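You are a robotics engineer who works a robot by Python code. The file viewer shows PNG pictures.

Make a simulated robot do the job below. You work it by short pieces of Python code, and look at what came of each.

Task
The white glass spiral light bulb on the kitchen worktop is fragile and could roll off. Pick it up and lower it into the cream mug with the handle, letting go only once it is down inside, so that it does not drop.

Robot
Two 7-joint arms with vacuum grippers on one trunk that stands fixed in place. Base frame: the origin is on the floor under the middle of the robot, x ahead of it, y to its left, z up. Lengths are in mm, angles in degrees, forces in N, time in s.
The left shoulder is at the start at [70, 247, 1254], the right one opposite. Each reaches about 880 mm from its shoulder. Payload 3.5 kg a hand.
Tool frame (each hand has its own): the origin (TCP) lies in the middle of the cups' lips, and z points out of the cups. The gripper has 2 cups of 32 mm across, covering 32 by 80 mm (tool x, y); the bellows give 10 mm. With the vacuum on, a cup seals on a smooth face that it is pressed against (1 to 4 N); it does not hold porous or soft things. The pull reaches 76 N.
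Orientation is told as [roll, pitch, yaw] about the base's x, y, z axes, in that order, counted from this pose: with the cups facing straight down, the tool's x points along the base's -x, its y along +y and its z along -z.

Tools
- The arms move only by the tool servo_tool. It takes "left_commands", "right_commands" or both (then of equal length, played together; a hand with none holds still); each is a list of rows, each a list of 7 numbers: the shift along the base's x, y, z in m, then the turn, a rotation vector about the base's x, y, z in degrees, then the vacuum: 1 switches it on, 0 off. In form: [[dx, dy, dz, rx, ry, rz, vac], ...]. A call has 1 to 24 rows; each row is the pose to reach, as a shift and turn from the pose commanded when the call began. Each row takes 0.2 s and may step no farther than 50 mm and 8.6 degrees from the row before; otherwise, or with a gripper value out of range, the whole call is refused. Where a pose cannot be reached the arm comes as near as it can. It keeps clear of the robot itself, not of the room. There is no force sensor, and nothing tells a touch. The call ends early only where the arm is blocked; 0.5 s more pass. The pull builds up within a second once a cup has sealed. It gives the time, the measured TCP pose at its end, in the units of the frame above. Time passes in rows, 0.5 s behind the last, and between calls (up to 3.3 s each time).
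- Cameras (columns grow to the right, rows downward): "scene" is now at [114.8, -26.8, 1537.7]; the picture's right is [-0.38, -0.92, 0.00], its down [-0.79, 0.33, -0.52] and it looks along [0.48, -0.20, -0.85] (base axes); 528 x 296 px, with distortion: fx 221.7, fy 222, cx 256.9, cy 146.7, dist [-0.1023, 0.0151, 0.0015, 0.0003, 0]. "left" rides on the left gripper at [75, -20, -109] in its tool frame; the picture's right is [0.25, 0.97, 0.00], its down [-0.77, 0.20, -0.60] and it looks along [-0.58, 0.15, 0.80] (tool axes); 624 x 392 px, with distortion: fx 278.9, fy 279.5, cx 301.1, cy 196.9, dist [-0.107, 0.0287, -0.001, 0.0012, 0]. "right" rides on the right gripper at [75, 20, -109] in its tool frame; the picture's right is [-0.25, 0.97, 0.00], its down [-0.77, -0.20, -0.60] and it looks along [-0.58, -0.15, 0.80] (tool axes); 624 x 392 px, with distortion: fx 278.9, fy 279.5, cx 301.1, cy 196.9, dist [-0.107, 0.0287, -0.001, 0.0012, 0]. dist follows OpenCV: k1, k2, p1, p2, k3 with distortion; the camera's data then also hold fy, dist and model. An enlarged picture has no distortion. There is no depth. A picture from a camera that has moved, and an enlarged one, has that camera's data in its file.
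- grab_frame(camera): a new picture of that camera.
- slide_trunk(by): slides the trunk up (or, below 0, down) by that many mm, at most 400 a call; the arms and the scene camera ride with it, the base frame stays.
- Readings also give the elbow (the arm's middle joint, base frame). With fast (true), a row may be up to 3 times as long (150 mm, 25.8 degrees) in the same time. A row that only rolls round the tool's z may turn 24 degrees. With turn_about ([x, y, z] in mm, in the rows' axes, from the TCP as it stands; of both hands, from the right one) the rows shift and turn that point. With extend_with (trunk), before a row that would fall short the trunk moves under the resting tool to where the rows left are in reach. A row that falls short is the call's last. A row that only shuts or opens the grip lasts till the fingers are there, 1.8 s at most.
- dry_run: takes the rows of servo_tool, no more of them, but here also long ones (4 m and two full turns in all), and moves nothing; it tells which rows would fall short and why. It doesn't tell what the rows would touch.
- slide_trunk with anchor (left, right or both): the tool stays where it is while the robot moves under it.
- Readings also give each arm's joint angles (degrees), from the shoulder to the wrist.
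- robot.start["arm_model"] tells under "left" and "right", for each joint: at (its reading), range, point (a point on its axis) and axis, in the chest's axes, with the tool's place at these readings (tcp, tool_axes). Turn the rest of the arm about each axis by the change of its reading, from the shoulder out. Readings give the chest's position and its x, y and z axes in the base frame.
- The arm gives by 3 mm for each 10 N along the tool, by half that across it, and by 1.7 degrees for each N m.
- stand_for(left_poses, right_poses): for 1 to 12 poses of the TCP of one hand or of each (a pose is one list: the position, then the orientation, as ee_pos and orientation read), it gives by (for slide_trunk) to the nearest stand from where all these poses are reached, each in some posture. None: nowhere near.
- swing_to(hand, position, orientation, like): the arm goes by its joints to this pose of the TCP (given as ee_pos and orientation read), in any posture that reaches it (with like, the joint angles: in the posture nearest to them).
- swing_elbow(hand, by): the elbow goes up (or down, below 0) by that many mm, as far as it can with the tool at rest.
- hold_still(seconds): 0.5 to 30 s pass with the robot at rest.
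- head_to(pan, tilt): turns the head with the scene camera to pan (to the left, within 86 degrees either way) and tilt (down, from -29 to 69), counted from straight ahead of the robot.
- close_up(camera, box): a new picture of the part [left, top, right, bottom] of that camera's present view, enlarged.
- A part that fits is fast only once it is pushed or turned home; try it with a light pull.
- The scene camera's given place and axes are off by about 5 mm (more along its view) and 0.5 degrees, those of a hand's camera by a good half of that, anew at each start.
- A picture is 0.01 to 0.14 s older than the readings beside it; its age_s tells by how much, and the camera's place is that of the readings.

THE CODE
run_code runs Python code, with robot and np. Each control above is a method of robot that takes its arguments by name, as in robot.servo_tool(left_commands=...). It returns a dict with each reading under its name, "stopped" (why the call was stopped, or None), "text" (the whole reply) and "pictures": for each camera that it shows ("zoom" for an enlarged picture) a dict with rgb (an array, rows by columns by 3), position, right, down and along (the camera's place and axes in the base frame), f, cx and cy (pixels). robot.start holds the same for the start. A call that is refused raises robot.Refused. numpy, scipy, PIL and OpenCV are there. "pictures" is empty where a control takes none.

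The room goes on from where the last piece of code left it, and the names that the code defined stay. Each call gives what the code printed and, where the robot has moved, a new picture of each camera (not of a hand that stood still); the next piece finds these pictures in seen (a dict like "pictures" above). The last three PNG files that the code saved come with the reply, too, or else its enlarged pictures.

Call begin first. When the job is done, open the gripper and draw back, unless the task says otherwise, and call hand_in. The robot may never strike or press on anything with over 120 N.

Request:
begin()

```text
The code runs in /workdir/runs/start0.
t: 0.0
left_ee_pos: [564.8, 373.0, 1265.6]
left_orientation: [-0.1, -0.1, 0.0]
left_joint angles: [148.9, 19.6, 16.5, 78.5, 59.9, -60.8, -51.5]
left_elbow: [272.7, 357.9, 1532.8]
right_ee_pos: [365.9, -529.6, 1238.8]
right_orientation: [-0.1, -0.1, -0.1]
right_joint angles: [158.2, 1.3, -59.6, 109.7, -31.5, -53.5, -31.5]
right_elbow: [218.6, -280.1, 1579.2]
trunk travel left (down, up): [-750.0, 90.0]
chest position: [0.1, 0.8, 1254.8]
chest axes: [[1.0, 0.0, -0.0001], [0.0, 1.0, 0.0], [0.0001, 0.0, 1.0]]
head pan, tilt: [-22.5, 58.7]
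at 0 s; pictures: scene, right, left
```

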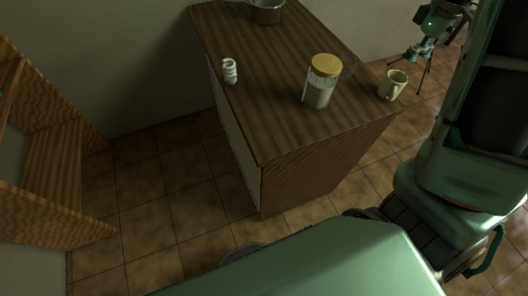

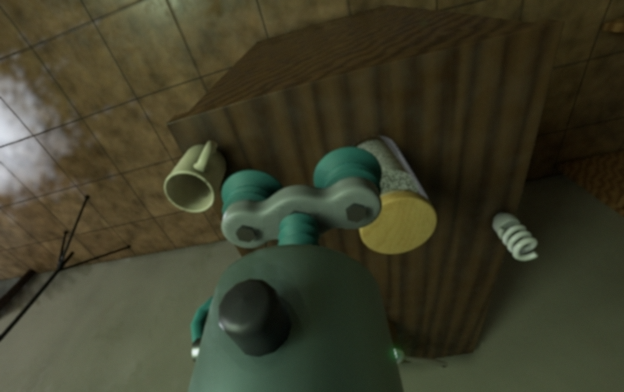

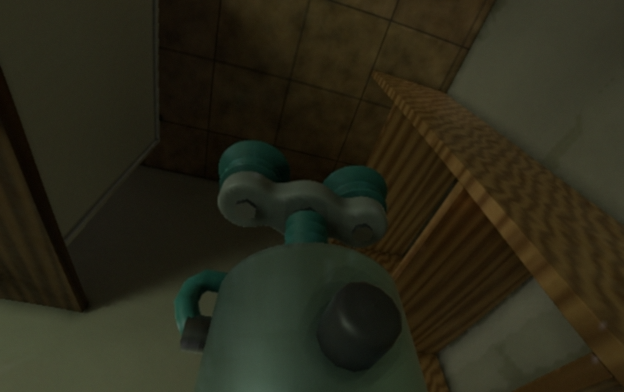

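```python
import json
from PIL import Image
print(robot.start.keys())
for k,v in robot.start['pictures'].items():
    print(k,{a:b for a,b in v.items() if a!='rgb'})
print(robot.start['arm_model'])
a=robot.close_up(camera='scene',box=[195,45,265,95])
b=robot.close_up(camera='scene',box=[355,55,430,110])
c=robot.close_up(camera='right',box=[470,195,570,275])
print(a['text'])
for n,r in zip('abc',(a,b,c)):
    print({a:b for a,b in r['pictures']['zoom'].items() if a!='rgb'}, r['pictures']['zoom']['rgb'].shape)
    Image.fromarray(r['pictures']['zoom']['rgb']).save(n+'.png')
```

```text
dict_keys(['stopped', 'text', 't', 'left_ee_pos', 'left_orientation', 'left_joint angles', 'left_elbow', 'right_ee_pos', 'right_orientation', 'right_joint angles', 'right_elbow', 'trunk travel left (down, up)', 'chest position', 'chest axes', 'head pan, tilt', 'pictures', 'arm_model'])
scene {'position': array([ 114.8,  -26.8, 1537.7]), 'right': array([-0.3827, -0.9239,  0.    ]), 'down': array([-0.7895,  0.327 , -0.5194]), 'along': array([ 0.4799, -0.1988, -0.8545]), 'f': 221.7, 'cx': 256.9, 'cy': 146.7, 'fy': 222.0, 'dist': array([-0.1023,  0.0151,  0.0015,  0.0003,  0.    ]), 'model': 'radial', 'age_s': 0.039}
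right {'position': array([ 290.8, -510.8, 1347.8]), 'right': array([0.2518, 0.9678, 0.0016]), 'down': array([ 0.7708, -0.2016,  0.6043]), 'along': array([ 0.5851, -0.1509, -0.7968]), 'f': 278.9, 'cx': 301.1, 'cy': 196.9, 'fy': 279.5, 'dist': array([-0.107 ,  0.0287, -0.001 ,  0.0012,  0.    ]), 'model': 'radial', 'age_s': 0.044}
left {'position': array([ 492.8,  352.8, 1374.2]), 'right': array([-2.542e-01,  9.672e-01,  9.000e-04]), 'down': array([0.7716, 0.2023, 0.6031]), 'along': array([ 0.5831,  0.154 , -0.7976]), 'f': 278.9, 'cx': 301.1, 'cy': 196.9, 'fy': 279.5, 'dist': array([-0.107 ,  0.0287, -0.001 ,  0.0012,  0.    ]), 'model': 'radial', 'age_s': 0.016}
{'left': {'at': [148.9, 19.63, 16.51, 78.55, 59.88, -60.76, -51.51], 'range': [[-66.0, 170.0], [-23.0, 147.0], [-147.0, 147.0], [2.0, 144.0], [-84.0, 84.0], [-115.0, 115.0], [-172.0, 172.0]], 'point': [[69.8, 174.2, 0.1], [69.8, 246.7, 0.1], [122.0, 282.7, 86.5], [270.6, 358.4, 275.4], [523.2, 320.2, 239.7], [565.4, 373.3, 201.8], [565.4, 373.3, 146.8]], 'axis': [[0.0, -1.0, 0.0], [-0.8563, 0.0, 0.5164], [-0.4864, -0.336, -0.8065], [0.0769, 0.9031, -0.4226], [0.3039, 0.3824, 0.8726], [0.7828, -0.6223, 0.0001], [0.0, 0.0001, 1.0]], 'slides': [False, False, False, False, False, False, False], 'tcp': [565.4, 373.3, 11.8], 'tool_axes': [[-1.0, 0.0, 0.0], [0.0, 1.0, -0.0001], [0.0, -0.0001, -1.0]]}, 'right': {'at': [158.18, 1.27, -59.57, 109.7, -31.52, -53.53, -31.54], 'range': [[-66.0, 170.0], [-23.0, 147.0], [-147.0, 147.0], [2.0, 144.0], [-84.0, 84.0], [-115.0, 115.0], [-172.0, 172.0]], 'point': [[69.8, -174.2, 0.1], [69.8, -246.7, 0.1], [109.6, -249.1, 99.6], [216.9, -281.4, 325.3], [312.2, -497.0, 220.5], [365.5, -529.7, 174.3], [365.5, -529.7, 119.3]], 'axis': [[0.0, -1.0, 0.0], [0.9284, 0.0, -0.3716], [0.3715, -0.0222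, 0.9282], [0.8047, 0.5063, -0.3099], [-0.5058, 0.3115, -0.8044], [-0.5235, -0.852, -0.0007], [0.0007, 0.0004, -1.0]], 'slides': [False, False, False, False, False, False, False], 'tcp': [365.6, -529.6, -15.7], 'tool_axes': [[-1.0, 0.0005, -0.0007], [0.0005, 1.0, 0.0004], [0.0007, 0.0004, -1.0]]}}
5.58 times; it has an f, cx and cy of its own
{'position': array([ 114.8,  -26.8, 1537.7]), 'right': array([-0.3827, -0.9239,  0.    ]), 'down': array([-0.7895,  0.327 , -0.5194]), 'along': array([ 0.4799, -0.1988, -0.8545]), 'f': 1237.5, 'cx': 419.0, 'cy': 586.1, 'age_s': 0.039} (296, 528, 3)
{'position': array([ 114.8,  -26.8, 1537.7]), 'right': array([-0.3827, -0.9239,  0.    ]), 'down': array([-0.7895,  0.327 , -0.5194]), 'along': array([ 0.4799, -0.1988, -0.8545]), 'f': 1049.2, 'cx': -420.1, 'cy': 474.1, 'age_s': 0.039} (296, 528, 3)
{'position': array([ 290.8, -510.8, 1347.8]), 'right': array([0.2518, 0.9678, 0.0016]), 'down': array([ 0.7708, -0.2016,  0.6043]), 'along': array([ 0.5851, -0.1509, -0.7968]), 'f': 1239.5, 'cx': -729.2, 'cy': 8.0, 'age_s': 0.044} (388, 624, 3)
at 0 s; pictures: a.png, b.png, c.png
```

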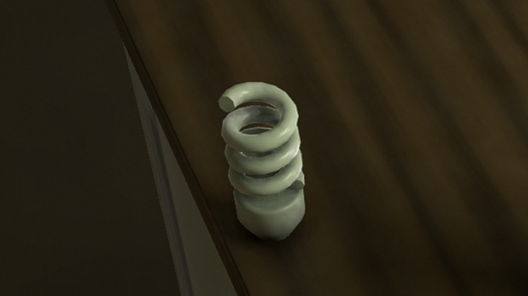

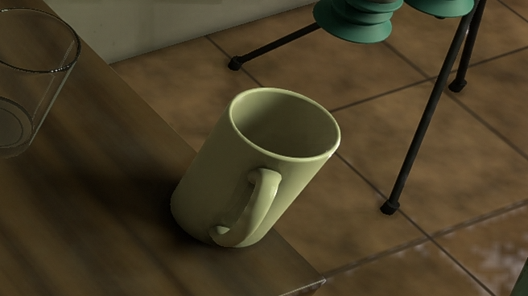

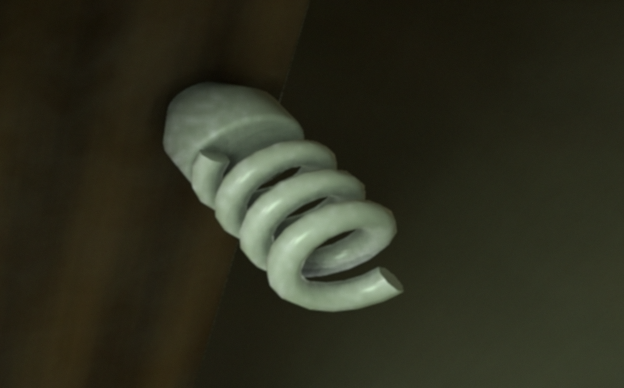

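```python
import cv2
def ray(p,u,v):
    if 'dist' in p and p['dist'] is not None:
        K=np.array([[p['f'],0,p['cx']],[0,p.get('fy',p['f']),p['cy']],[0,0,1]])
        x,y=cv2.undistortPointsIter(np.array([[[u,v]]],float),K,np.array(p['dist']),None,None,(3,100,1e-9))[0,0]
    else:
        x=(u-p['cx'])/p['f'];y=(v-p['cy'])/p['f']
    d=np.array(p['right'])*x+np.array(p['down'])*y+np.array(p['along'])
    return np.array(p['position'],float),d/np.linalg.norm(d)
def tri(*rs):
    A=np.zeros((3,3));b=np.zeros(3)
    for o,d in rs:
        M=np.eye(3)-np.outer(d,d);A+=M;b+=M@o
    X=np.linalg.solve(A,b)
    return X,[round(float(np.linalg.norm(np.cross(X-o,d))),1) for o,d in rs]
def atz(r,z):
    o,d=r;return o+d*(z-o[2])/d[2]
def proj(p,X):
    X=np.atleast_2d(X)-p['position']
    c=np.stack([X@p['right'],X@p['down'],X@p['along']],1)
    if 'dist' in p:
        K=np.array([[p['f'],0,p['cx']],[0,p.get('fy',p['f']),p['cy']],[0,0,1]])
        return cv2.projectPoints(c,np.zeros(3),np.zeros(3),K,np.array(p['dist']))[0][:,0]
    return c[:,:2]/c[:,2:]*p['f']+[p['cx'],p['cy']]
def save(p,n,s=1,g=1.0):
    im=p['rgb'] if isinstance(p,dict) else p
    im=(255*(im/255.)**g).astype(np.uint8)
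    im=Image.fromarray(im)
    if s!=1: im=im.resize((int(im.width*s),int(im.height*s)),Image.LANCZOS)
    im.save(n+'.png')
def zoom(cam,box):
    return robot.close_up(camera=cam,box=[int(x) for x in box])['pictures']['zoom']
np.set_printoptions(precision=1,suppress=True)
Za,Zb,Zc=[r['pictures']['zoom'] for r in (a,b,c)]
S0=robot.start['pictures']['scene'];R0=robot.start['pictures']['right']
print('bulb top end',tri(ray(Za,226,103),ray(Zc,391,281)))
print('bulb low end',tri(ray(Za,299,184),ray(Zc,212,157)))
print('corner',tri(ray(Zb,325,281),ray(R0,168,123)))
print('corner2',tri(ray(S0,259,165),ray(R0,561,22)))
print('mug rim',tri(ray(Zb,285,124),ray(R0,189,192)))
print('jar',tri(ray(S0,327,63),ray(R0,398,222)))
z1=zoom('scene',[170,0,430,170]);save(z1,'a',2,0.7)
z2=zoom('right',[140,110,260,230]);save(z2,'b',1,0.7)
z3=zoom('scene',[215,55,247,90]);save(z3,'c',2,0.7)
```

```text
bulb top end (array([ 784.5, -171. , 1018.8]), [3.2, 3.2])
bulb low end (array([ 763.3, -207.9,  958.7]), [3.1, 3.1])
corner (array([ 399.1, -760.5,  929.1]), [0.8, 0.8])
corner2 (array([ 404.5, -153.8,  906.4]), [0.4, 0.4])
mug rim (array([ 481.9, -730.8, 1021. ]), [1.5, 1.5])
jar (array([ 558.1, -450.3, 1090.7]), [6.6, 6.6])
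at 0 s; pictures: a.png, b.png, c.png
```

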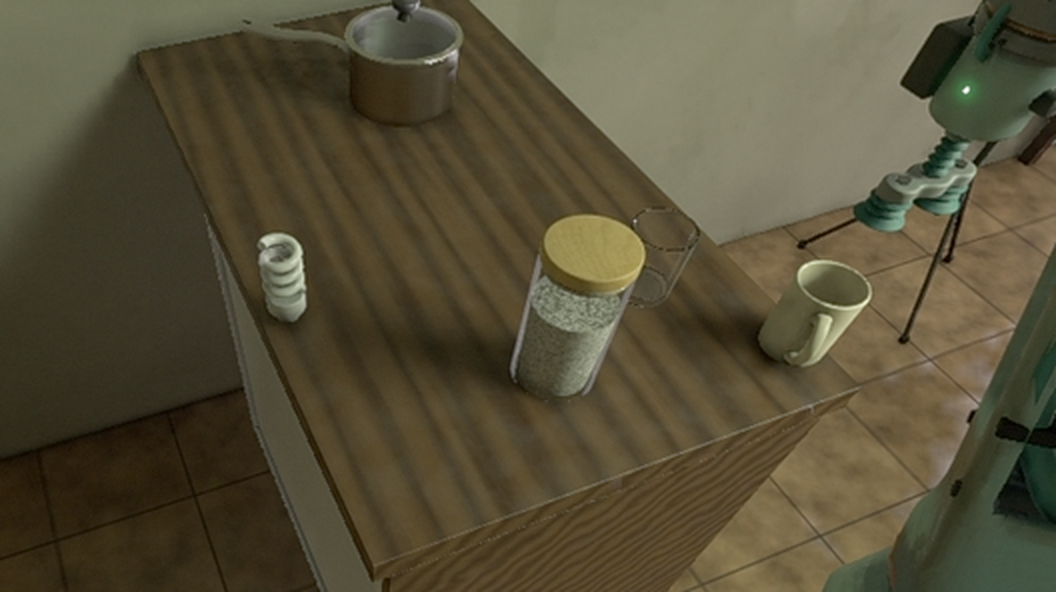

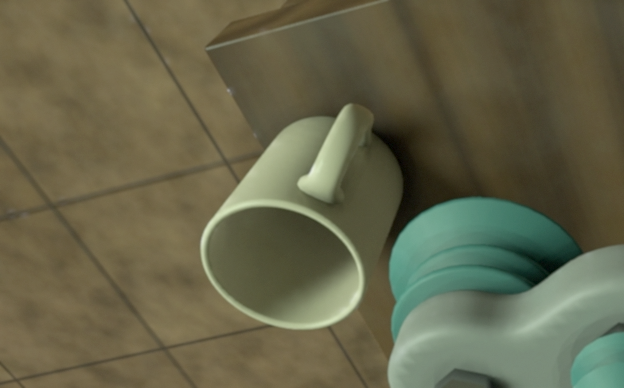

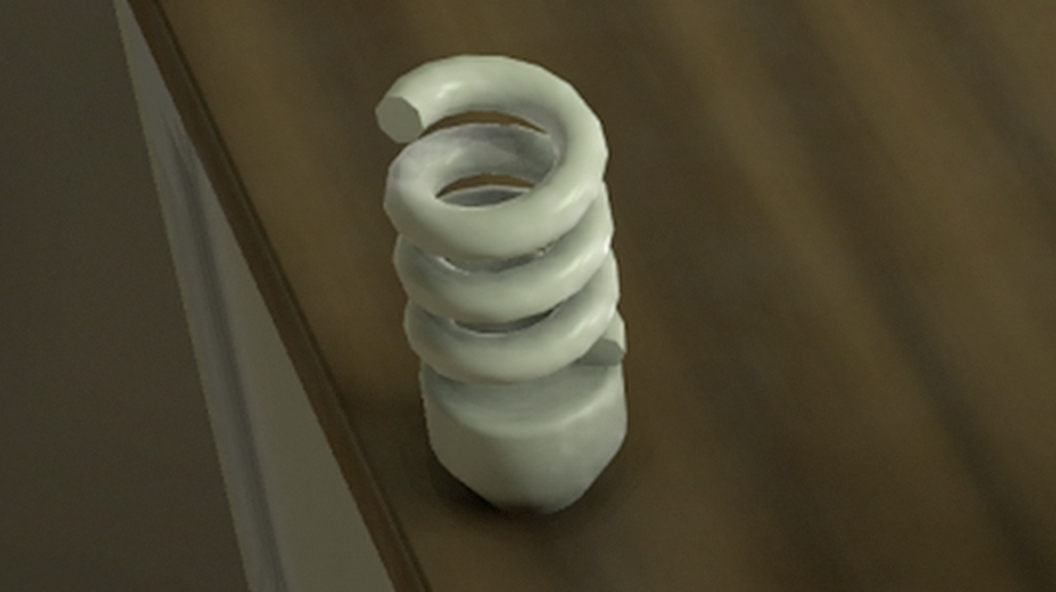

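```python
from scipy.spatial.transform import Rotation as Rot
RD=np.diag([-1.,1,-1])
def rpy(o): return Rot.from_euler('xyz',o,degrees=True)
st={'last':robot.start}
cmd={h:[np.array(robot.start[h+'_ee_pos'],float),rpy([0,0,0])] for h in('left','right')}
vac={'left':0,'right':0}
def rows_to(h,pos,ori=None,step=30,astep=6,n=None,ease=True):
    p0,r0=cmd[h]
    r1=r0 if ori is None else (ori if isinstance(ori,Rot) else rpy(ori))
    d=np.array(pos,float)-p0; rv=(r1*r0.inv()).as_rotvec(degrees=True)
    if n is None: n=int(max(1,np.ceil(np.linalg.norm(d)/step),np.ceil(np.linalg.norm(rv)/astep)))
    return d,rv,n,r1
def show(r,h):
    print('t',r['t'],h,r[h+'_ee_pos'],r[h+'_orientation'],'J',r[h+'_joint angles'],'elb',r[h+'_elbow'],'stopped',r['stopped'])
def move(h,pos,ori=None,step=30,astep=6,v=None,quiet=False):
    if v is not None: vac[h]=v
    d,rv,n,r1=rows_to(h,pos,ori,step,astep)
    p0,r0=cmd[h]
    k=0
    while k<n:
        m=min(24,n-k)
        rows=[list(d/1000*(i/n))+list(rv*(i/n))+[vac[h]] for i in range(1,m+1)]
        r=robot.servo_tool(**{h+'_commands':[[float(x) for x in q] for q in rows]})
        k+=m
        cmd[h]=[p0+d*k/n,Rot.from_rotvec(rv*k/n,degrees=True)*r0]
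        st['last']=r
        if r['stopped'] or np.linalg.norm(np.array(r[h+'_ee_pos'])-cmd[h][0])>8:
            print('PROBLEM',r['text']);break
    if not quiet: show(r,h)
    return r
def dry(h,pos,ori=None):
    d,rv,n,r1=rows_to(h,pos,ori,50,8)
    n=min(n,24)
    rows=[[float(x) for x in list(d/1000*(i/n))+list(rv*(i/n))]+[vac[h]] for i in range(1,n+1)]
    print(robot.dry_run(**{h+'_commands':rows})['text'])
dry('right',[760,-215,1200])
r=move('right',[760,-215,1200])
print(r['text'])
```

```text
right hand would fall short: row 11 (row 11: the arm is stretched; short by 11.0 mm and 0.0 degrees; no clear posture reaches the last pose from here; it does with the tool turned by [21.0, -21.0, 0.0] degrees about the base axes; with extend_with the robot looks for a place from which the rows are in reach)
PROBLEM t: 4.0
left_ee_pos: [564.4, 372.8, 1265.9]
left_orientation: [-0.1, -0.1, 0.0]
left_joint angles: [148.9, 19.5, 16.4, 78.4, 60.0, -61.0, -51.7]
left_elbow: [272.7, 357.9, 1532.8]
right_ee_pos: [749.0, -220.6, 1201.8]
right_orientation: [0.0, -0.1, -0.2]
right_joint angles: [106.9, -1.8, 0.6, 11.2, -2.0, -95.6, 4.1]
right_elbow: [419.0, -235.1, 1328.3]
right hand out of reach, approached as far as the arm can: row 17 (row 17: the arm is stretched; short by 10.0 mm and 0.0 degrees)
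right joints allow a turn about the tool's z of: [180.0, -180.0]
trunk travel left (down, up): [-750.0, 90.0]
chest position: [-1.5, -0.2, 1252.4]
chest axes: [[1.0, -0.0001, 0.0004], [0.0001, 1.0, 0.0], [-0.0004, 0.0, 1.0]]
head pan, tilt: [-22.5, 58.7]
t 4.0 right [749.0, -220.6, 1201.8] [0.0, -0.1, -0.2] J [106.9, -1.8, 0.6, 11.2, -2.0, -95.6, 4.1] elb [419.0, -235.1, 1328.3] stopped None
t: 4.0
left_ee_pos: [564.4, 372.8, 1265.9]
left_orientation: [-0.1, -0.1, 0.0]
left_joint angles: [148.9, 19.5, 16.4, 78.4, 60.0, -61.0, -51.7]
left_elbow: [272.7, 357.9, 1532.8]
right_ee_pos: [749.0, -220.6, 1201.8]
right_orientation: [0.0, -0.1, -0.2]
right_joint angles: [106.9, -1.8, 0.6, 11.2, -2.0, -95.6, 4.1]
right_elbow: [419.0, -235.1, 1328.3]
right hand out of reach, approached as far as the arm can: row 17 (row 17: the arm is stretched; short by 10.0 mm and 0.0 degrees)
right joints allow a turn about the tool's z of: [180.0, -180.0]
trunk travel left (down, up): [-750.0, 90.0]
chest position: [-1.5, -0.2, 1252.4]
chest axes: [[1.0, -0.0001, 0.0004], [0.0001, 1.0, 0.0], [-0.0004, 0.0, 1.0]]
head pan, tilt: [-22.5, 58.7]
at 4 s; pictures: scene, right
```

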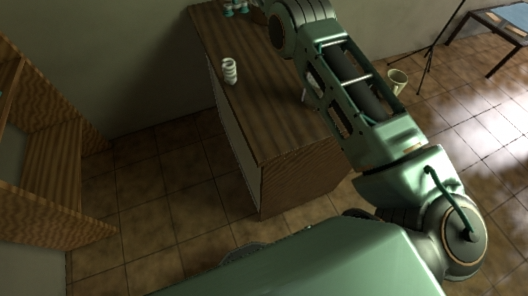

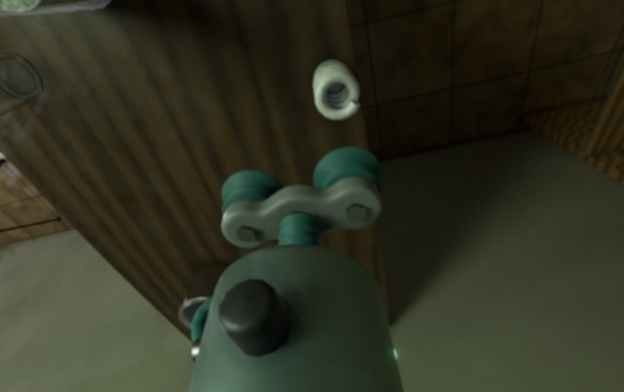

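```python
cmd['right']=[np.array(r['right_ee_pos']),rpy([0,0,0])]
Z1=zoom('right',[290,45,385,135]);save(Z1,'a',2,0.8)
print({a:b for a,b in Z1.items() if a!='rgb'},Z1['rgb'].shape)
```

```text
{'position': array([ 673.5, -202.1, 1310.6]), 'right': array([ 0.3,  1. , -0. ]), 'down': array([ 0.8, -0.2,  0.6]), 'along': array([ 0.6, -0.2, -0.8]), 'f': 1135.9, 'cx': 158.2, 'cy': 640.9, 'age_s': 0.019} (388, 624, 3)
at 4 s; pictures: a.png
```

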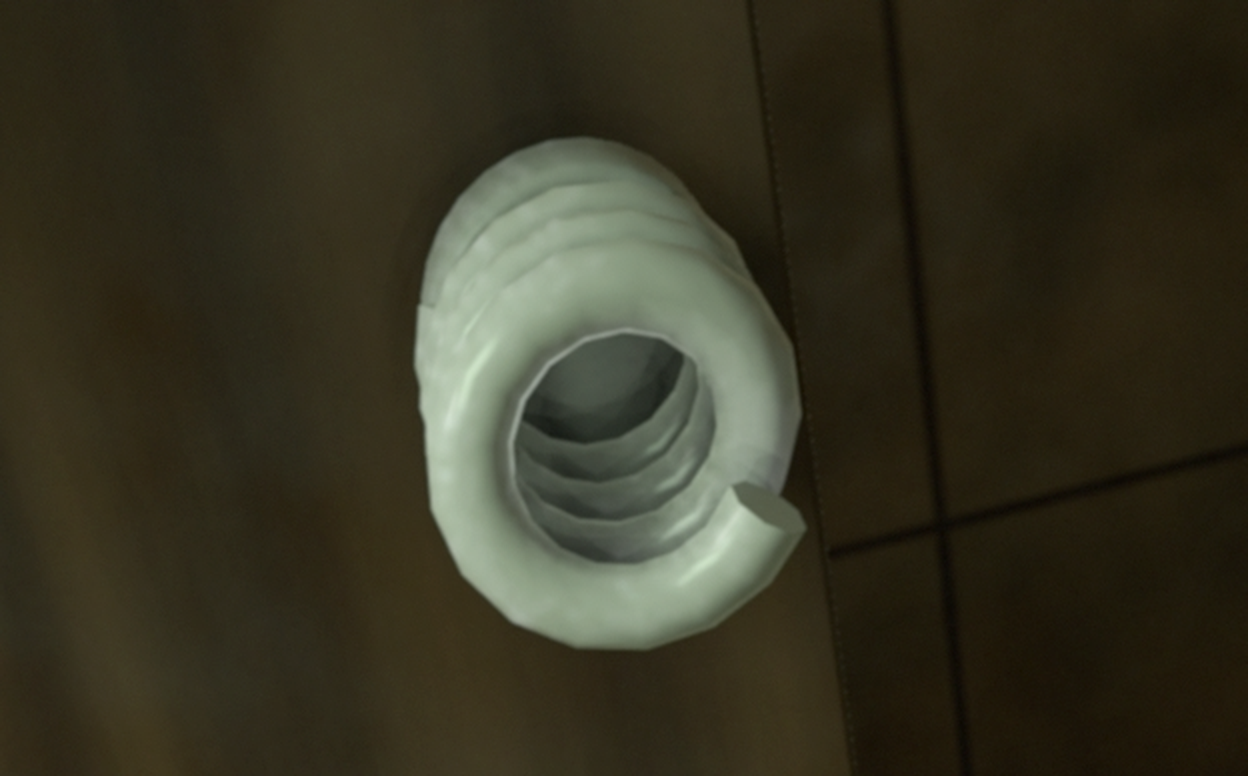

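```python
np.set_printoptions(precision=2,suppress=True)
print('end',tri(ray(Za,226,103),ray(Zc,391,281),ray(Z1,769/2,508/2)))
r=move('right',[700,-220,1200])
cmd['right'][0]=np.array(r['right_ee_pos'])
dry('left',[620,150,1150],[0,-45,-35])
dry('left',[680,-40,1060],[0,-76,-59])
print(robot.stand_for(left_poses=[[680,-40,1060,0,-76,-59]],right_poses=[[745,-190,1020,0,0,90],[745,-190,1200,0,0,90]])['text'])
```

```text
end (array([ 783.24, -171.3 , 1019.46]), [3.5, 3.0, 0.6])
t 5.0 right [702.0, -219.1, 1197.1] [0.0, -0.1, -0.1] J [127.5, -2.1, 0.7, 52.6, -2.5, -74.8, 4.6] elb [371.1, -229.7, 1444.5] stopped None
every row is in reach
every row is in reach
by: None
at 5 s; pictures: scene, right
```

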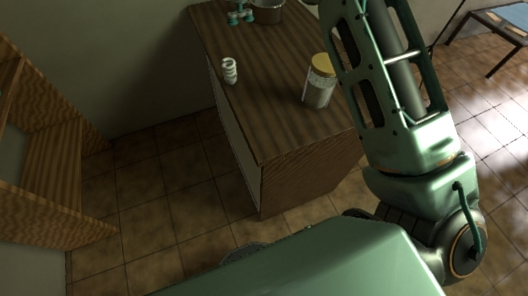

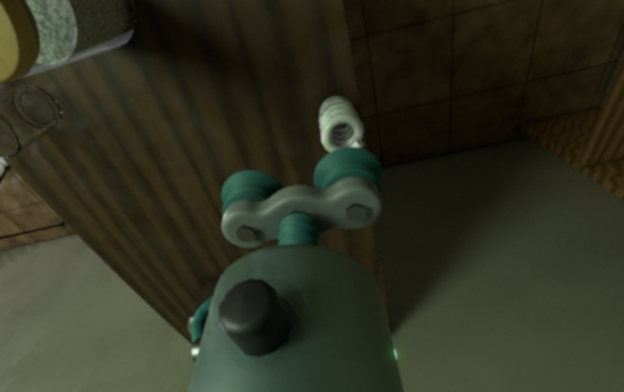

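```python
Z2=zoom('right',[295,80,385,165])
r=move('left',[620,150,1150],[0,-45,-35])
r=move('left',[670,-30,1060],[0,-76,-59])
L=robot.grab_frame(camera='left')['pictures']['left']
uv=proj(L,[[765,-190,975]])[0];print(uv,L['position'])
Z3=zoom('left',[uv[0]-90,uv[1]-90,uv[0]+90,uv[1]+90]);save(Z3,'a',2,0.7)
```

```text
t 7.6 left [621.2, 151.0, 1149.7] [0.2, -45.1, -35.3] J [134.1, 33.7, 40.0, 110.7, 21.0, 2.6, -48.9] elb [306.6, 427.6, 1453.1] stopped None
t 9.4 left [669.9, -31.5, 1058.9] [0.3, -75.9, -59.2] J [98.3, 21.0, 47.0, 87.2, -24.4, 5.0, -78.9] elb [412.0, 355.2, 1279.0] stopped None
[307.87  43.91] [ 590.6   66.3 1012.9]
Traceback (most recent call last):
  File "code6", line 7, in <module>
    Z3=zoom('left',[uv[0]-90,uv[1]-90,uv[0]+90,uv[1]+90]);save(Z3,'a',2,0.7)
  File "code2", line 33, in zoom
    return robot.close_up(camera=cam,box=[int(x) for x in box])['pictures']['zoom']
           ~~~~~~~~~~~~~~^^^^^^^^^^^^^^^^^^^^^^^^^^^^^^^^^^^^^^
Refused: -46 is not a number from 0 to 392
at 9 s; pictures: scene, left, 017_zoom.png
```

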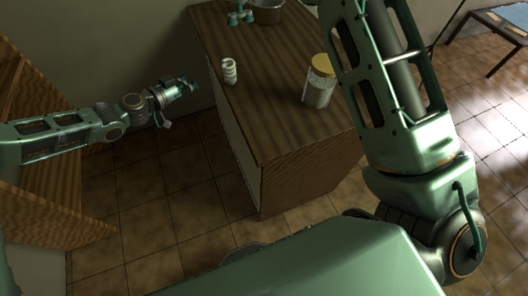

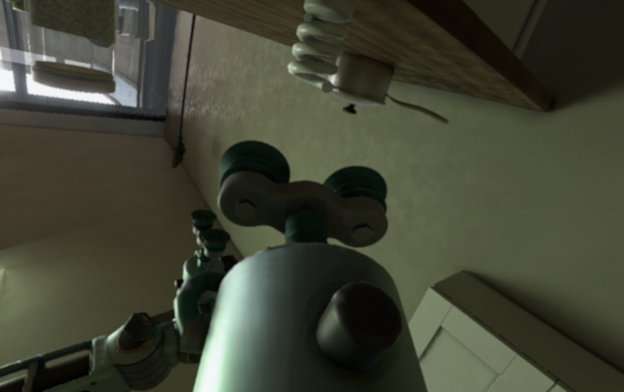

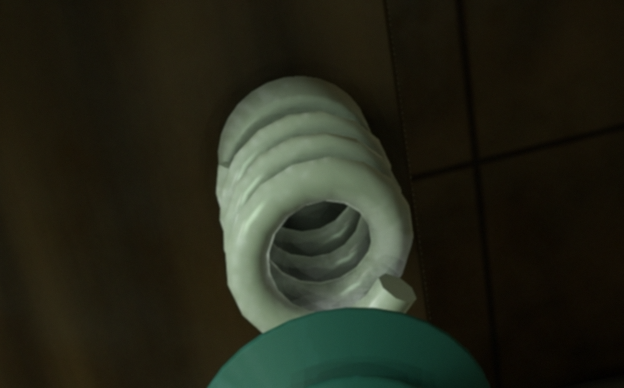

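```python
CAM={'left':np.array([75,-20,-109.]),'right':np.array([75,20,-109.])}
def tcp_for_cam(h,C,ori): return np.array(C)-rpy(ori).as_matrix()@RD@CAM[h]
def look(cam,X,half,name=None,g=0.7,size=800,up=(0,0,1)):
    """enlarged view round X (half = half-size in mm), turned upright; returns camera dict"""
    P=robot.grab_frame(camera=cam)['pictures'][cam]
    X=np.array(X,float);o=np.array(P['position']);al=X-o;D=np.linalg.norm(al);al/=D
    rt=np.cross(al,up);rt/=np.linalg.norm(rt);dn=np.cross(al,rt)
    cs=[X+rt*a*half+dn*b*half for a,b in((1,0),(-1,0),(0,1),(0,-1))]
    uv=proj(P,cs);H,W=P['rgb'].shape[:2]
    box=[max(0,uv[:,0].min()),max(0,uv[:,1].min()),min(W,uv[:,0].max()),min(H,uv[:,1].max())]
    Z=zoom(cam,box)
    f=size/2/half*D
    V={'position':o,'right':rt,'down':dn,'along':al,'f':f,'cx':size/2,'cy':size/2}
    Kv=np.array([[f,0,size/2],[0,f,size/2],[0,0,1]]);Kz=np.array([[Z['f'],0,Z['cx']],[0,Z['f'],Z['cy']],[0,0,1]])
    Hm=Kv@np.stack([rt,dn,al])@np.linalg.inv(np.stack([Z['right'],Z['down'],Z['along']]))@np.linalg.inv(Kz)
    V['rgb']=cv2.warpPerspective(Z['rgb'],Hm,(size,size),flags=cv2.INTER_CUBIC)
    if name: save(V,name,1,g)
    return V
o=[0,-62,-59];p=tcp_for_cam('left',[625,35,985],o);print(p)
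r=move('left',p,o)
V1=look('left',[765,-190,970],75,'a')
```

```text
[ 709.85  -67.38 1000.05]
t 10.5 left [708.3, -65.8, 1001.0] [-0.2, -62.0, -58.6] J [96.2, 8.7, 45.6, 70.0, -11.2, -3.2, -69.4] elb [425.7, 277.9, 1269.7] stopped None
at 11 s; pictures: scene, left, a.png
```

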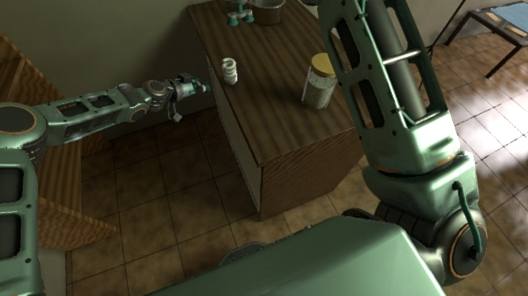

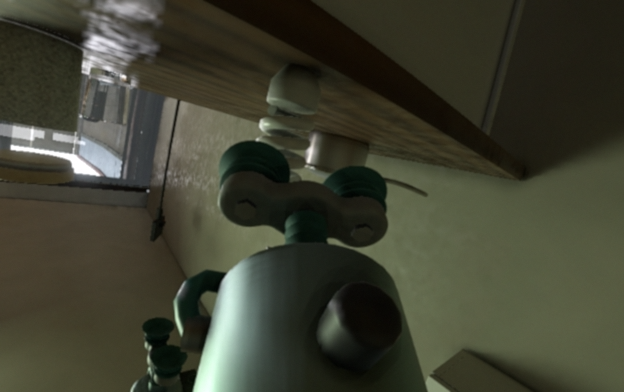

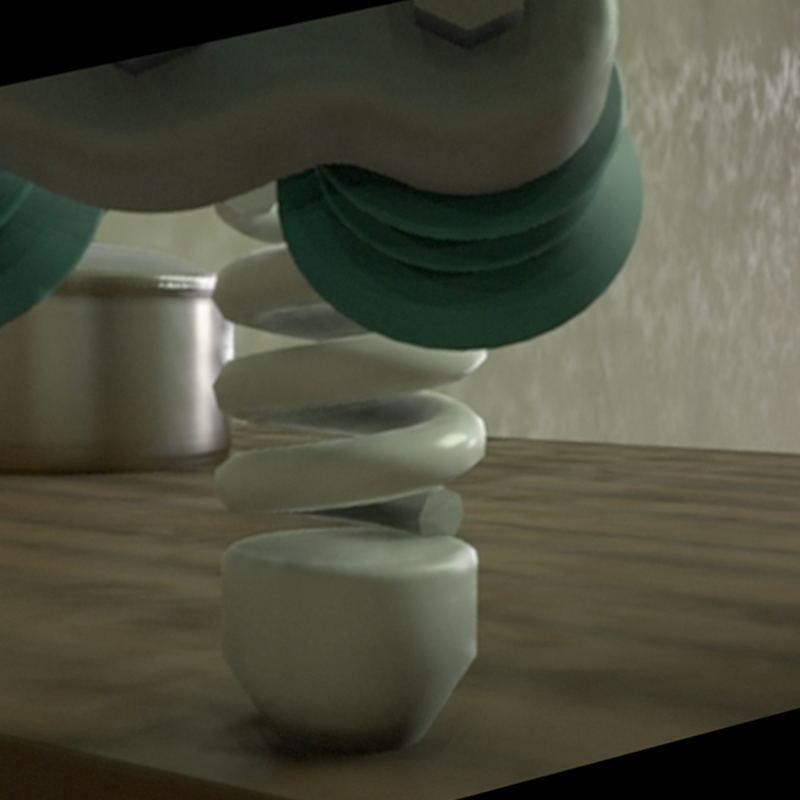

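```python
o=[0,-72,-59];p=tcp_for_cam('left',[625,35,990],o);print(p)
r=move('left',p,o)
V2=look('left',[765,-190,970],75,'a')
```

```text
[ 707.47  -63.42 1027.65]
t 11.4 left [707.0, -62.2, 1027.6] [-0.3, -72.0, -58.6] J [93.1, 13.1, 48.9, 72.8, -19.9, 0.1, -75.2] elb [422.0, 303.0, 1256.6] stopped None
at 11 s; pictures: scene, left, a.png
```

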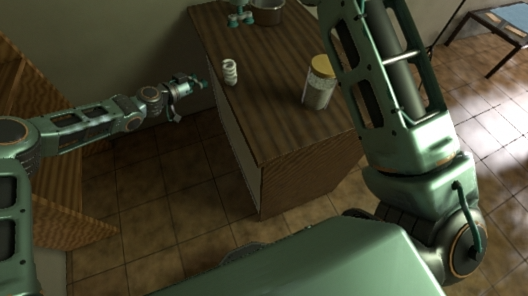

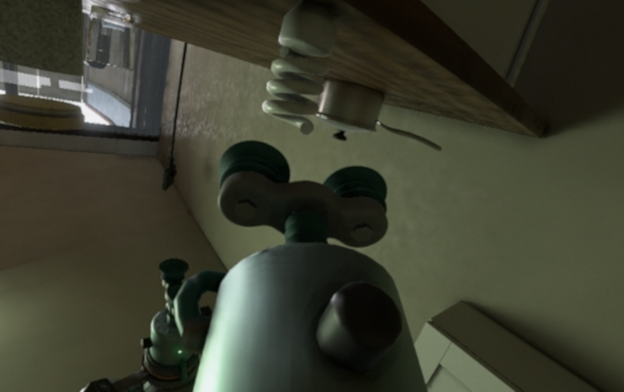

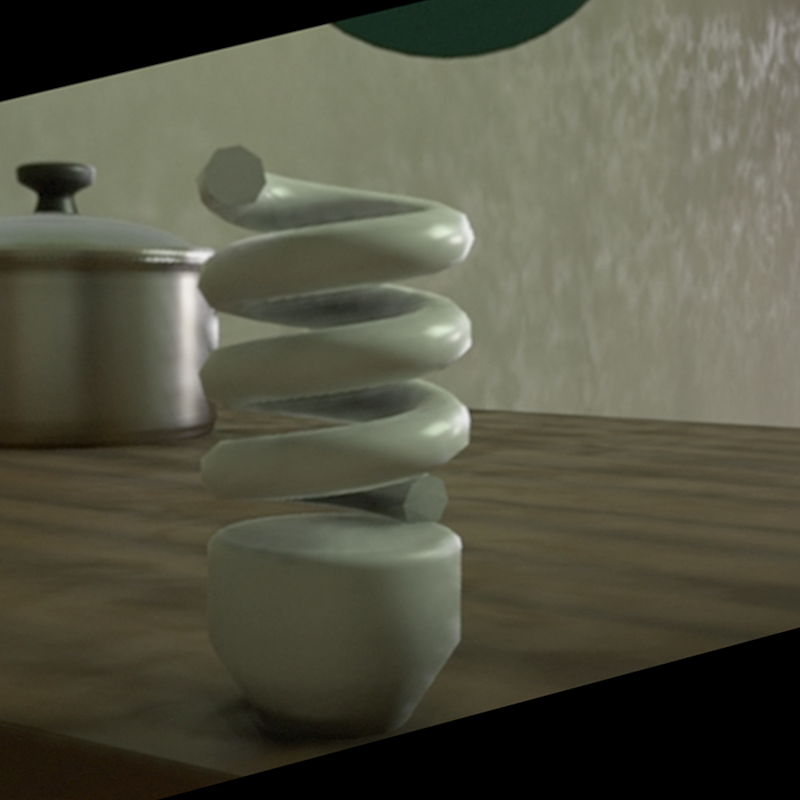

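```python
print('top end',tri(ray(Zc,391,281),ray(Z1,769/2,508/2),ray(Z2,397,293),ray(V2,234,175)))
print('top end R only',tri(ray(Zc,391,281),ray(Z1,769/2,508/2),ray(Z2,397,293)))
print('low end',tri(ray(Zc,212,157),ray(V2,426,497),ray(V1,441,512)))
# top ring outline in Z1 at z~1010
for u,v,z in[(430,480,1009),(800,410,1001),(620,648,1014),(610,243,1005),(513,450,1009),(716,420,1001),(620,562,1014),(620,330,1005)]:
    print(atz(ray(Z1,u/2,v/2),z))
def helix(c,zt,th0,R=20,pitch=17.8,turns=3.5,n=400):
    t=np.linspace(0,turns*2*np.pi,n)
    return np.stack([c[0]+R*np.cos(th0-t),c[1]+R*np.sin(th0-t),zt-pitch*t/2/np.pi],1)
def over(V,pts,name,s=1,g=0.7,rad=None):
    im=(255*(V['rgb']/255.)**g).astype(np.uint8)
    if s!=1: im=cv2.resize(im,None,fx=s,fy=s,interpolation=cv2.INTER_CUBIC)
    for u,v in proj(V,pts): cv2.circle(im,(int(round((u+.5)*s-.5)),int(round((v+.5)*s-.5))),1,(255,0,0),-1)
    if name: Image.fromarray(im).save(name+'.png')
    return im
```

```text
top end (array([ 786.61, -169.9 , 1012.33]), [2.3, 1.4, 1.7, 1.5])
top end R only (array([ 783.9 , -171.14, 1016.28]), [1.2, 0.1, 1.2])
low end (array([ 766.57, -204.  ,  949.33]), [2.1, 0.9, 2.9])
[ 771.49 -212.97 1009.  ]
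[ 777.67 -163.75 1001.  ]
[ 798.4  -193.03 1014.  ]
[ 749.85 -184.6  1005.  ]
[ 770.47 -201.61 1009.  ]
[ 776.1  -174.71 1001.  ]
[ 786.76 -190.94 1014.  ]
[ 760.44 -185.24 1005.  ]
at 11 s; pictures: none, as the robot has not moved
```

```python
r=move('right',[600,-480,1220])
r=move('right',[440,-735,1170])
M1=look('right',[482,-731,985],85,'a',up=(1,0,0))
r=move('right',[540,-755,1150])
M2=look('right',[482,-731,985],85,'b',up=(1,0,0))
```

```text
t 13.9 right [601.0, -481.0, 1221.0] [0.0, 0.1, -0.1] J [140.5, 14.4, -22.6, 69.8, -10.5, -68.4, -16.5] elb [308.3, -343.9, 1502.9] stopped None
t 16.7 right [440.1, -734.0, 1170.6] [0.0, 0.1, -0.1] J [142.0, 36.6, -46.7, 62.2, -18.2, -66.4, -39.5] elb [252.5, -476.4, 1458.1] stopped None
t 18.2 right [534.9, -754.0, 1154.2] [0.0, 0.0, -0.1] J [109.2, 45.9, -14.0, 12.7, -0.4, -90.5, -47.0] elb [306.3, -509.1, 1308.6] stopped None
at 18 s; pictures: scene, right, a.png, b.png
```

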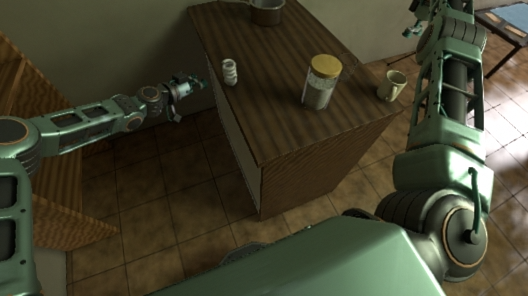

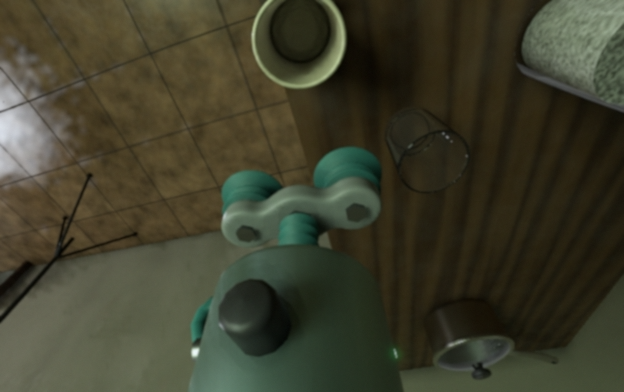

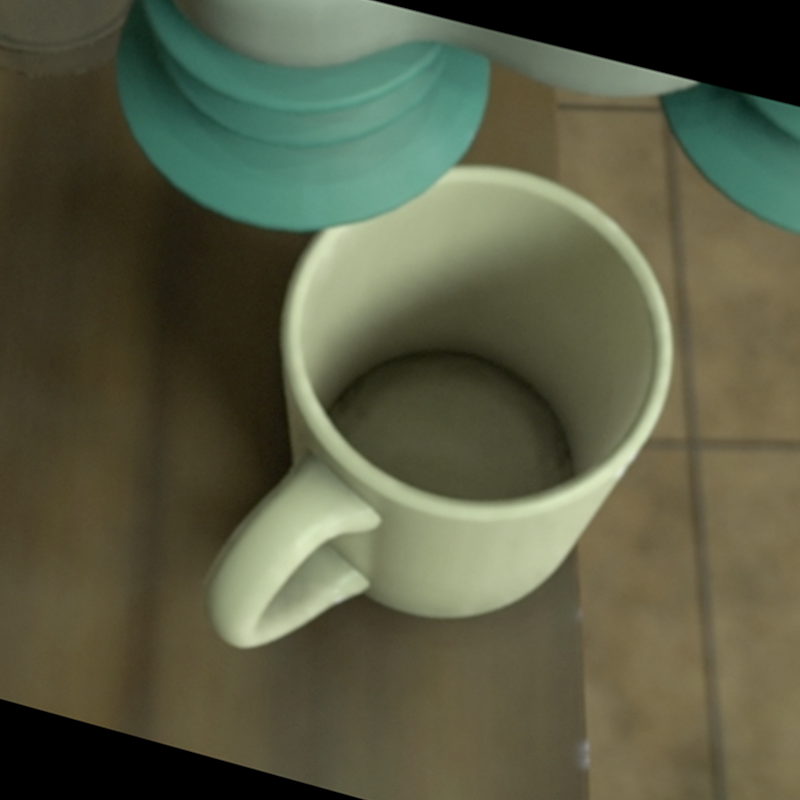

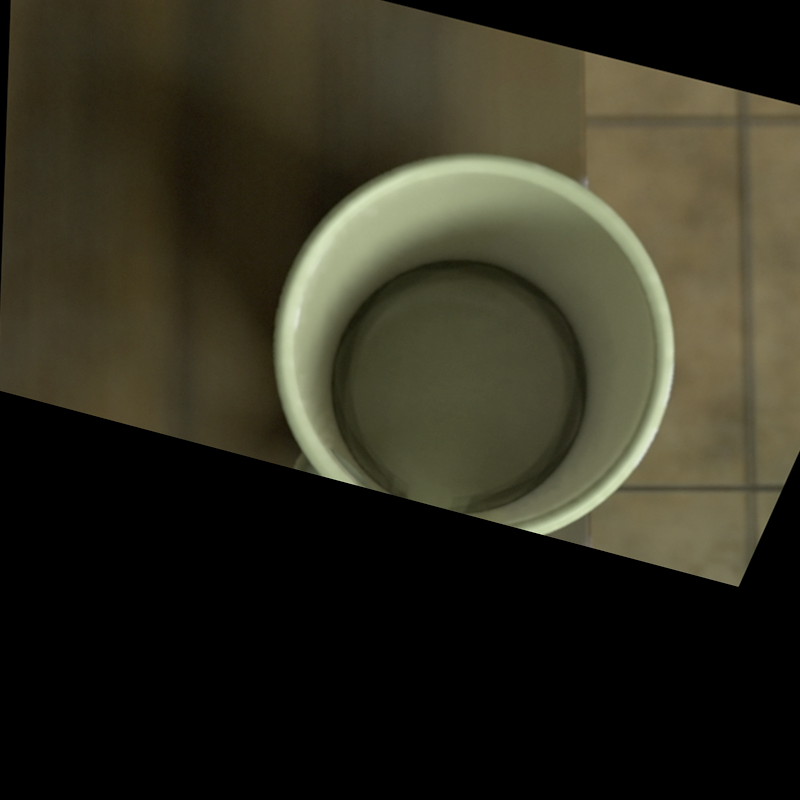

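```python
from scipy.optimize import least_squares
def fitcirc(obs,x0):
    rs=[ray(V,u,v) for V,pts in obs for u,v in pts]
    def f(x): return [np.linalg.norm(atz(q,x[2])[:2]-x[:2])-x[3] for q in rs]
    s=least_squares(f,x0);return s.x,np.abs(s.fun).max()
print('outer',fitcirc([(M1,[(281,340),(672,350),(480,167),(470,521)]),(M2,[(275,348),(674,348),(475,155)]),(z2,[(201,250),(366,285),(260,201),(305,329)])],[482,-731,1015,38]))
print('outer2',fitcirc([(M1,[(281,340),(672,350),(480,167),(470,521)]),(M2,[(275,348),(674,348),(475,155)])],[482,-731,1015,38]))
print('inner',fitcirc([(M1,[(300,335),(656,350),(480,503),(490,183)]),(M2,[(294,345),(656,350),(475,172)])],[482,-731,1015,38]))
print('floor',fitcirc([(M1,[(440,351),(330,412),(573,465)]),(M2,[(333,385),(587,387),(460,260),(460,514)])],[482,-731,925,38]))
print('corner',tri(ray(Zb,325,281),ray(z2,207,48)))
# hull of the spiral's top: best plane under a 32 mm lip
from scipy.spatial import ConvexHull
Hx=helix([0,0],0,np.radians(56),n=200)
sp=np.array([[np.cos(a)*np.cos(b),np.sin(a)*np.cos(b),np.sin(b)] for a in np.linspace(0,6.28,12,endpoint=False) for b in np.linspace(-1.5,1.57,7)])*5.75
hull=ConvexHull((Hx[:,None]+sp[None]).reshape(-1,3));E=hull.equations;E=E[E[:,2]>0.05]
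def hz(xy): return (-(xy@E[:,:2].T+E[:,3])/E[:,2]).min(1)
a=np.linspace(0,2*np.pi,24,endpoint=False)
for c0 in ([0,0],[3,0],[0,-3],[3,-3],[-3,0],[0,3]):
    xy=np.stack([16*np.cos(a),16*np.sin(a)],1)+c0;z=hz(xy)
    A=np.c_[xy-c0,np.ones(24)];k=np.linalg.lstsq(A,z,rcond=None)[0]
    print(c0,'slope deg',np.degrees(np.arctan(np.hypot(*k[:2]))).round(1),'high at',np.degrees(np.arctan2(k[1],k[0])).round(),'z',k[2].round(1),'res',(z-A@k).min().round(1),(z-A@k).max().round(1))
```

```text
outer (array([ 492.38, -745.73,  999.63,   39.89]), np.float64(1.9966252404904736))
outer2 (array([ 490.79, -746.22,  999.58,   40.19]), np.float64(0.2548360647782033))
inner (array([ 490.96, -746.42,  999.27,   36.54]), np.float64(0.43369387960277095))
floor (array([ 491.89, -746.1 ,  910.48,   34.24]), np.float64(0.29368163578852347))
corner (array([ 401.12, -765.82,  924.64]), [0.8, 0.8])
[0, 0] slope deg 14.0 high at 15.0 z -0.1 res -1.5 2.0
[3, 0] slope deg 12.3 high at 24.0 z 0.6 res -1.3 1.8
[0, -3] slope deg 13.2 high at 24.0 z -0.1 res -1.1 1.5
[3, -3] slope deg 11.9 high at 33.0 z 0.5 res -1.0 1.4
[-3, 0] slope deg 15.7 high at 7.0 z -0.9 res -1.7 2.0
[0, 3] slope deg 15.3 high at 2.0 z -0.2 res -2.1 2.8
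at 18 s; pictures: none, as the robot has not moved
```

```python
r=move('right',[500,-700,1220],quiet=True)
cmd['right'][0]=np.array(r['right_ee_pos'])
r=move('right',[600,-450,1230],quiet=True)
OG=[0,-13.5,18]
def tcp_for_cup(c,ori,y=24): return np.array(c,float)-(ori if isinstance(ori,Rot) else rpy(ori)).as_matrix()@RD@np.array([0,y,0.])
def cup_now(r=None,y=24,h='right'):
    r=r or st['last'];return np.array(r[h+'_ee_pos'])+rpy(r[h+'_orientation']).as_matrix()@RD@np.array([0,y,0.])
def lip(r=None,y=24,h='right',n=40):
    r=r or st['last'];a=np.linspace(0,2*np.pi,n,endpoint=False)
    return np.array(r[h+'_ee_pos'])+(rpy(r[h+'_orientation']).as_matrix()@RD@np.stack([16*np.cos(a),y+16*np.sin(a),0*a])).T
r=move('right',tcp_for_cup([740,-200,1180],OG),OG)
dry('right',tcp_for_cup([775,-189,1005],OG),OG)
r=move('right',tcp_for_cup([775,-189,1050],OG),OG,step=20)
print(cup_now())
V3=look('left',[775,-189,1020],50);over(V3,lip(),'a')
V4=look('scene',[775,-189,1020],60);over(V4,lip(),'b')
V5=look('right',[775,-189,1020],50);over(V5,lip(),'c');
```

```text
t 26.1 right [745.1, -221.5, 1178.5] [0.1, -13.7, 17.7] J [125.8, -0.2, -0.1, 54.8, -8.3, -57.8, -10.2] elb [375.2, -245.7, 1440.7] stopped None
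every row is in reach
t 28.0 right [780.0, -212.6, 1048.7] [0.2, -13.7, 17.7] J [108.0, -0.9, 0.1, 41.5, -7.1, -53.3, -10.8] elb [417.9, -241.3, 1337.4] stopped None
[ 772.68 -189.74 1048.78]
at 28 s; pictures: scene, right, a.png, b.png, c.png
```

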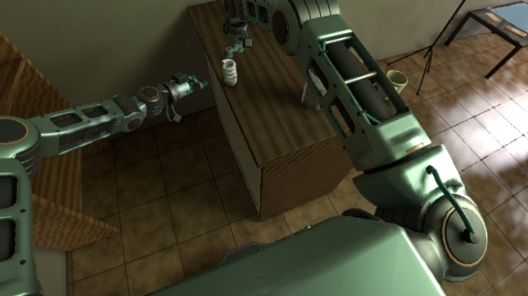

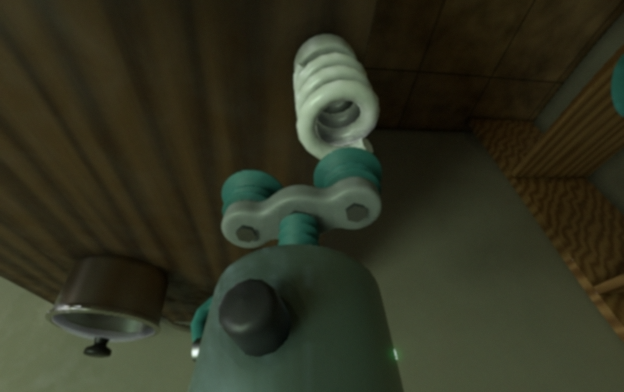

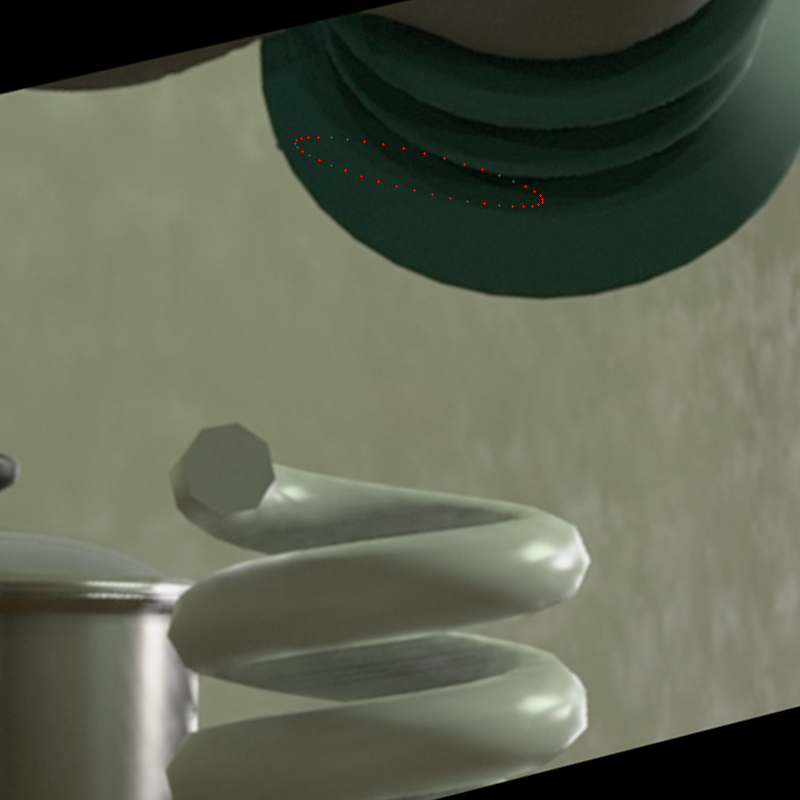

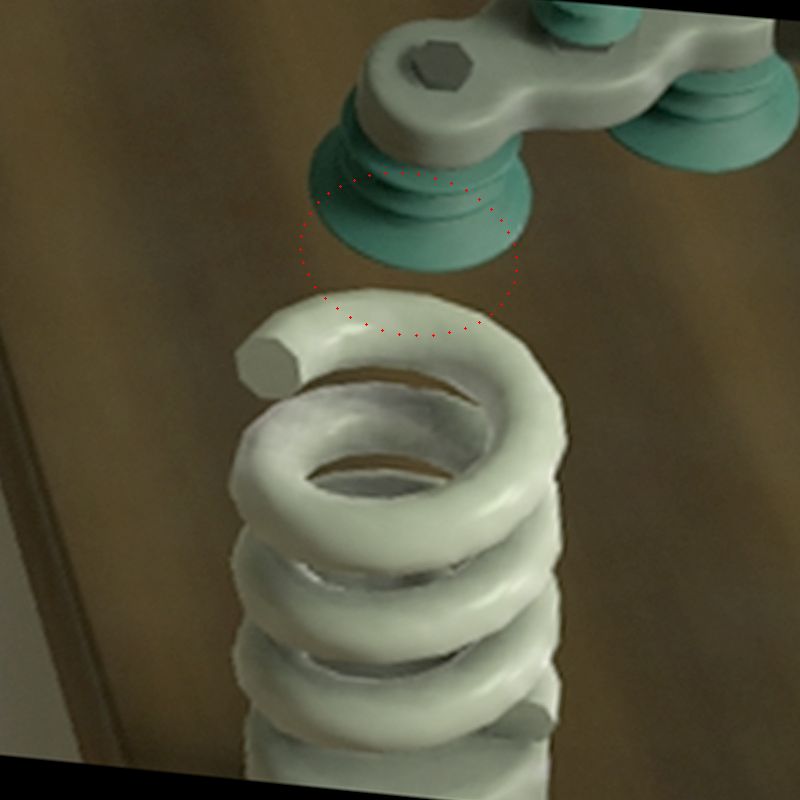

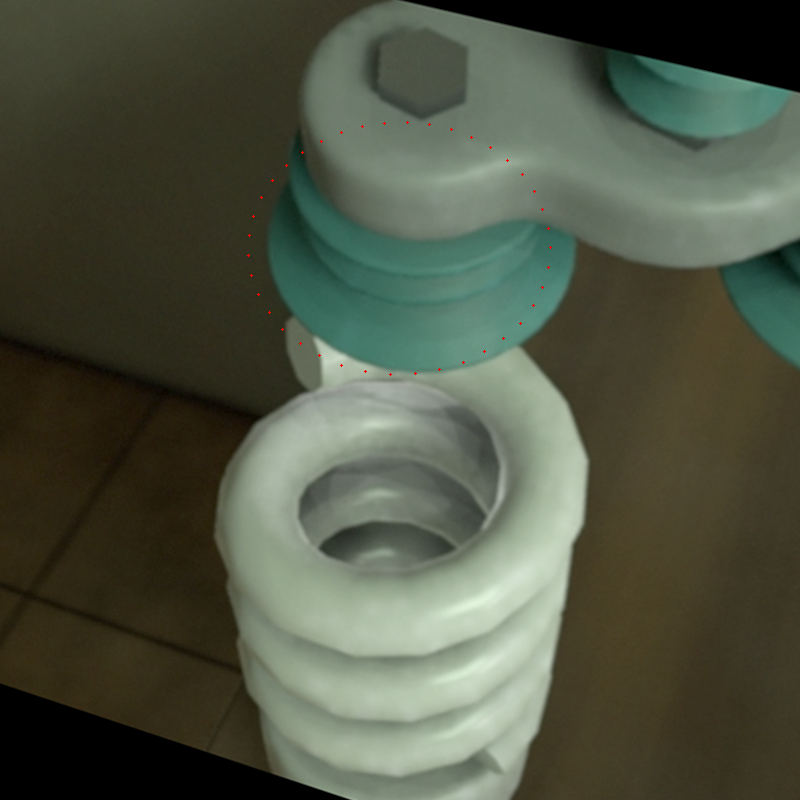

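```python
o=[0,-77,-59];p=tcp_for_cam('left',[625,35,1008],o)
r=move('left',p,o)
V3=look('left',[775,-189,1020],50);over(V3,lip(),'a');
print(cup_now())
```

```text
t 28.6 left [707.3, -59.7, 1057.4] [-0.9, -77.0, -57.9] J [94.0, 14.8, 49.8, 74.9, -23.7, 1.2, -75.9] elb [420.4, 314.7, 1262.8] stopped None
[ 771.79 -189.64 1050.54]
at 29 s; pictures: scene, left, a.png
```

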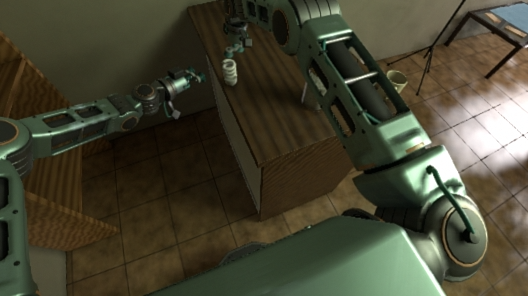

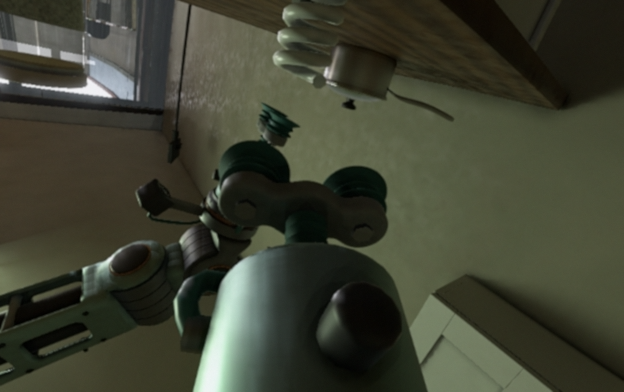

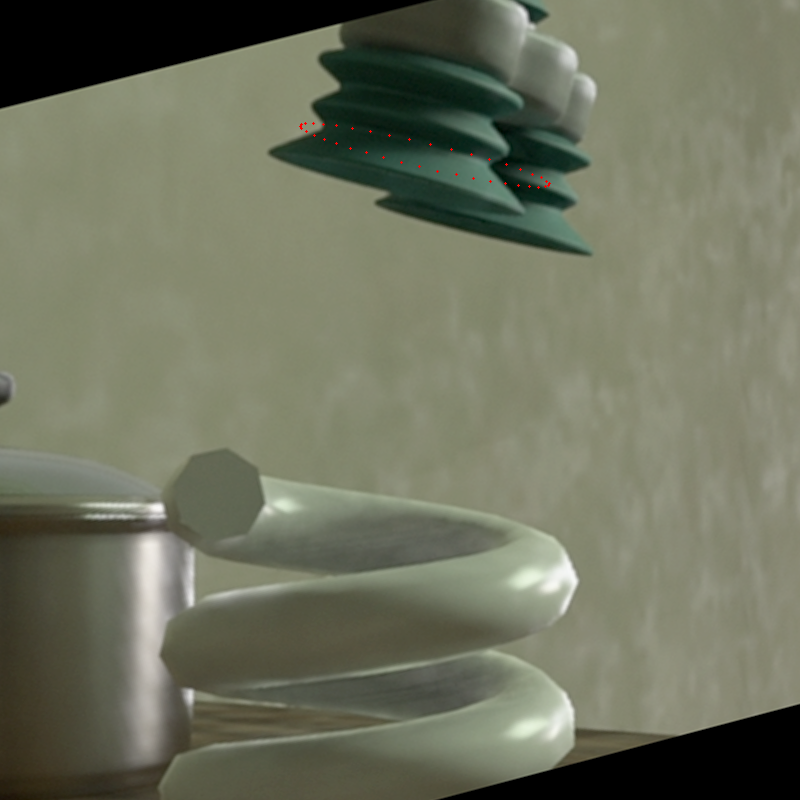

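```python
def rel(h,d,step=10,v=None,quiet=True):
    r=move(h,cmd[h][0]+np.array(d,float),None,step=step,v=v,quiet=quiet);return r
r=rel('right',[2.6,1.2,-32],step=6);print(cup_now(),r['right_orientation'])
V3=look('left',[775,-189,1005],45,'a')
V4=look('scene',[775,-189,1005],60,'b')
V5=look('right',[775,-189,1005],50,'c')
```

```text
[ 776.88 -189.14 1018.18] [0.2, -13.7, 17.7]
at 30 s; pictures: scene, right, a.png, b.png, c.png
```

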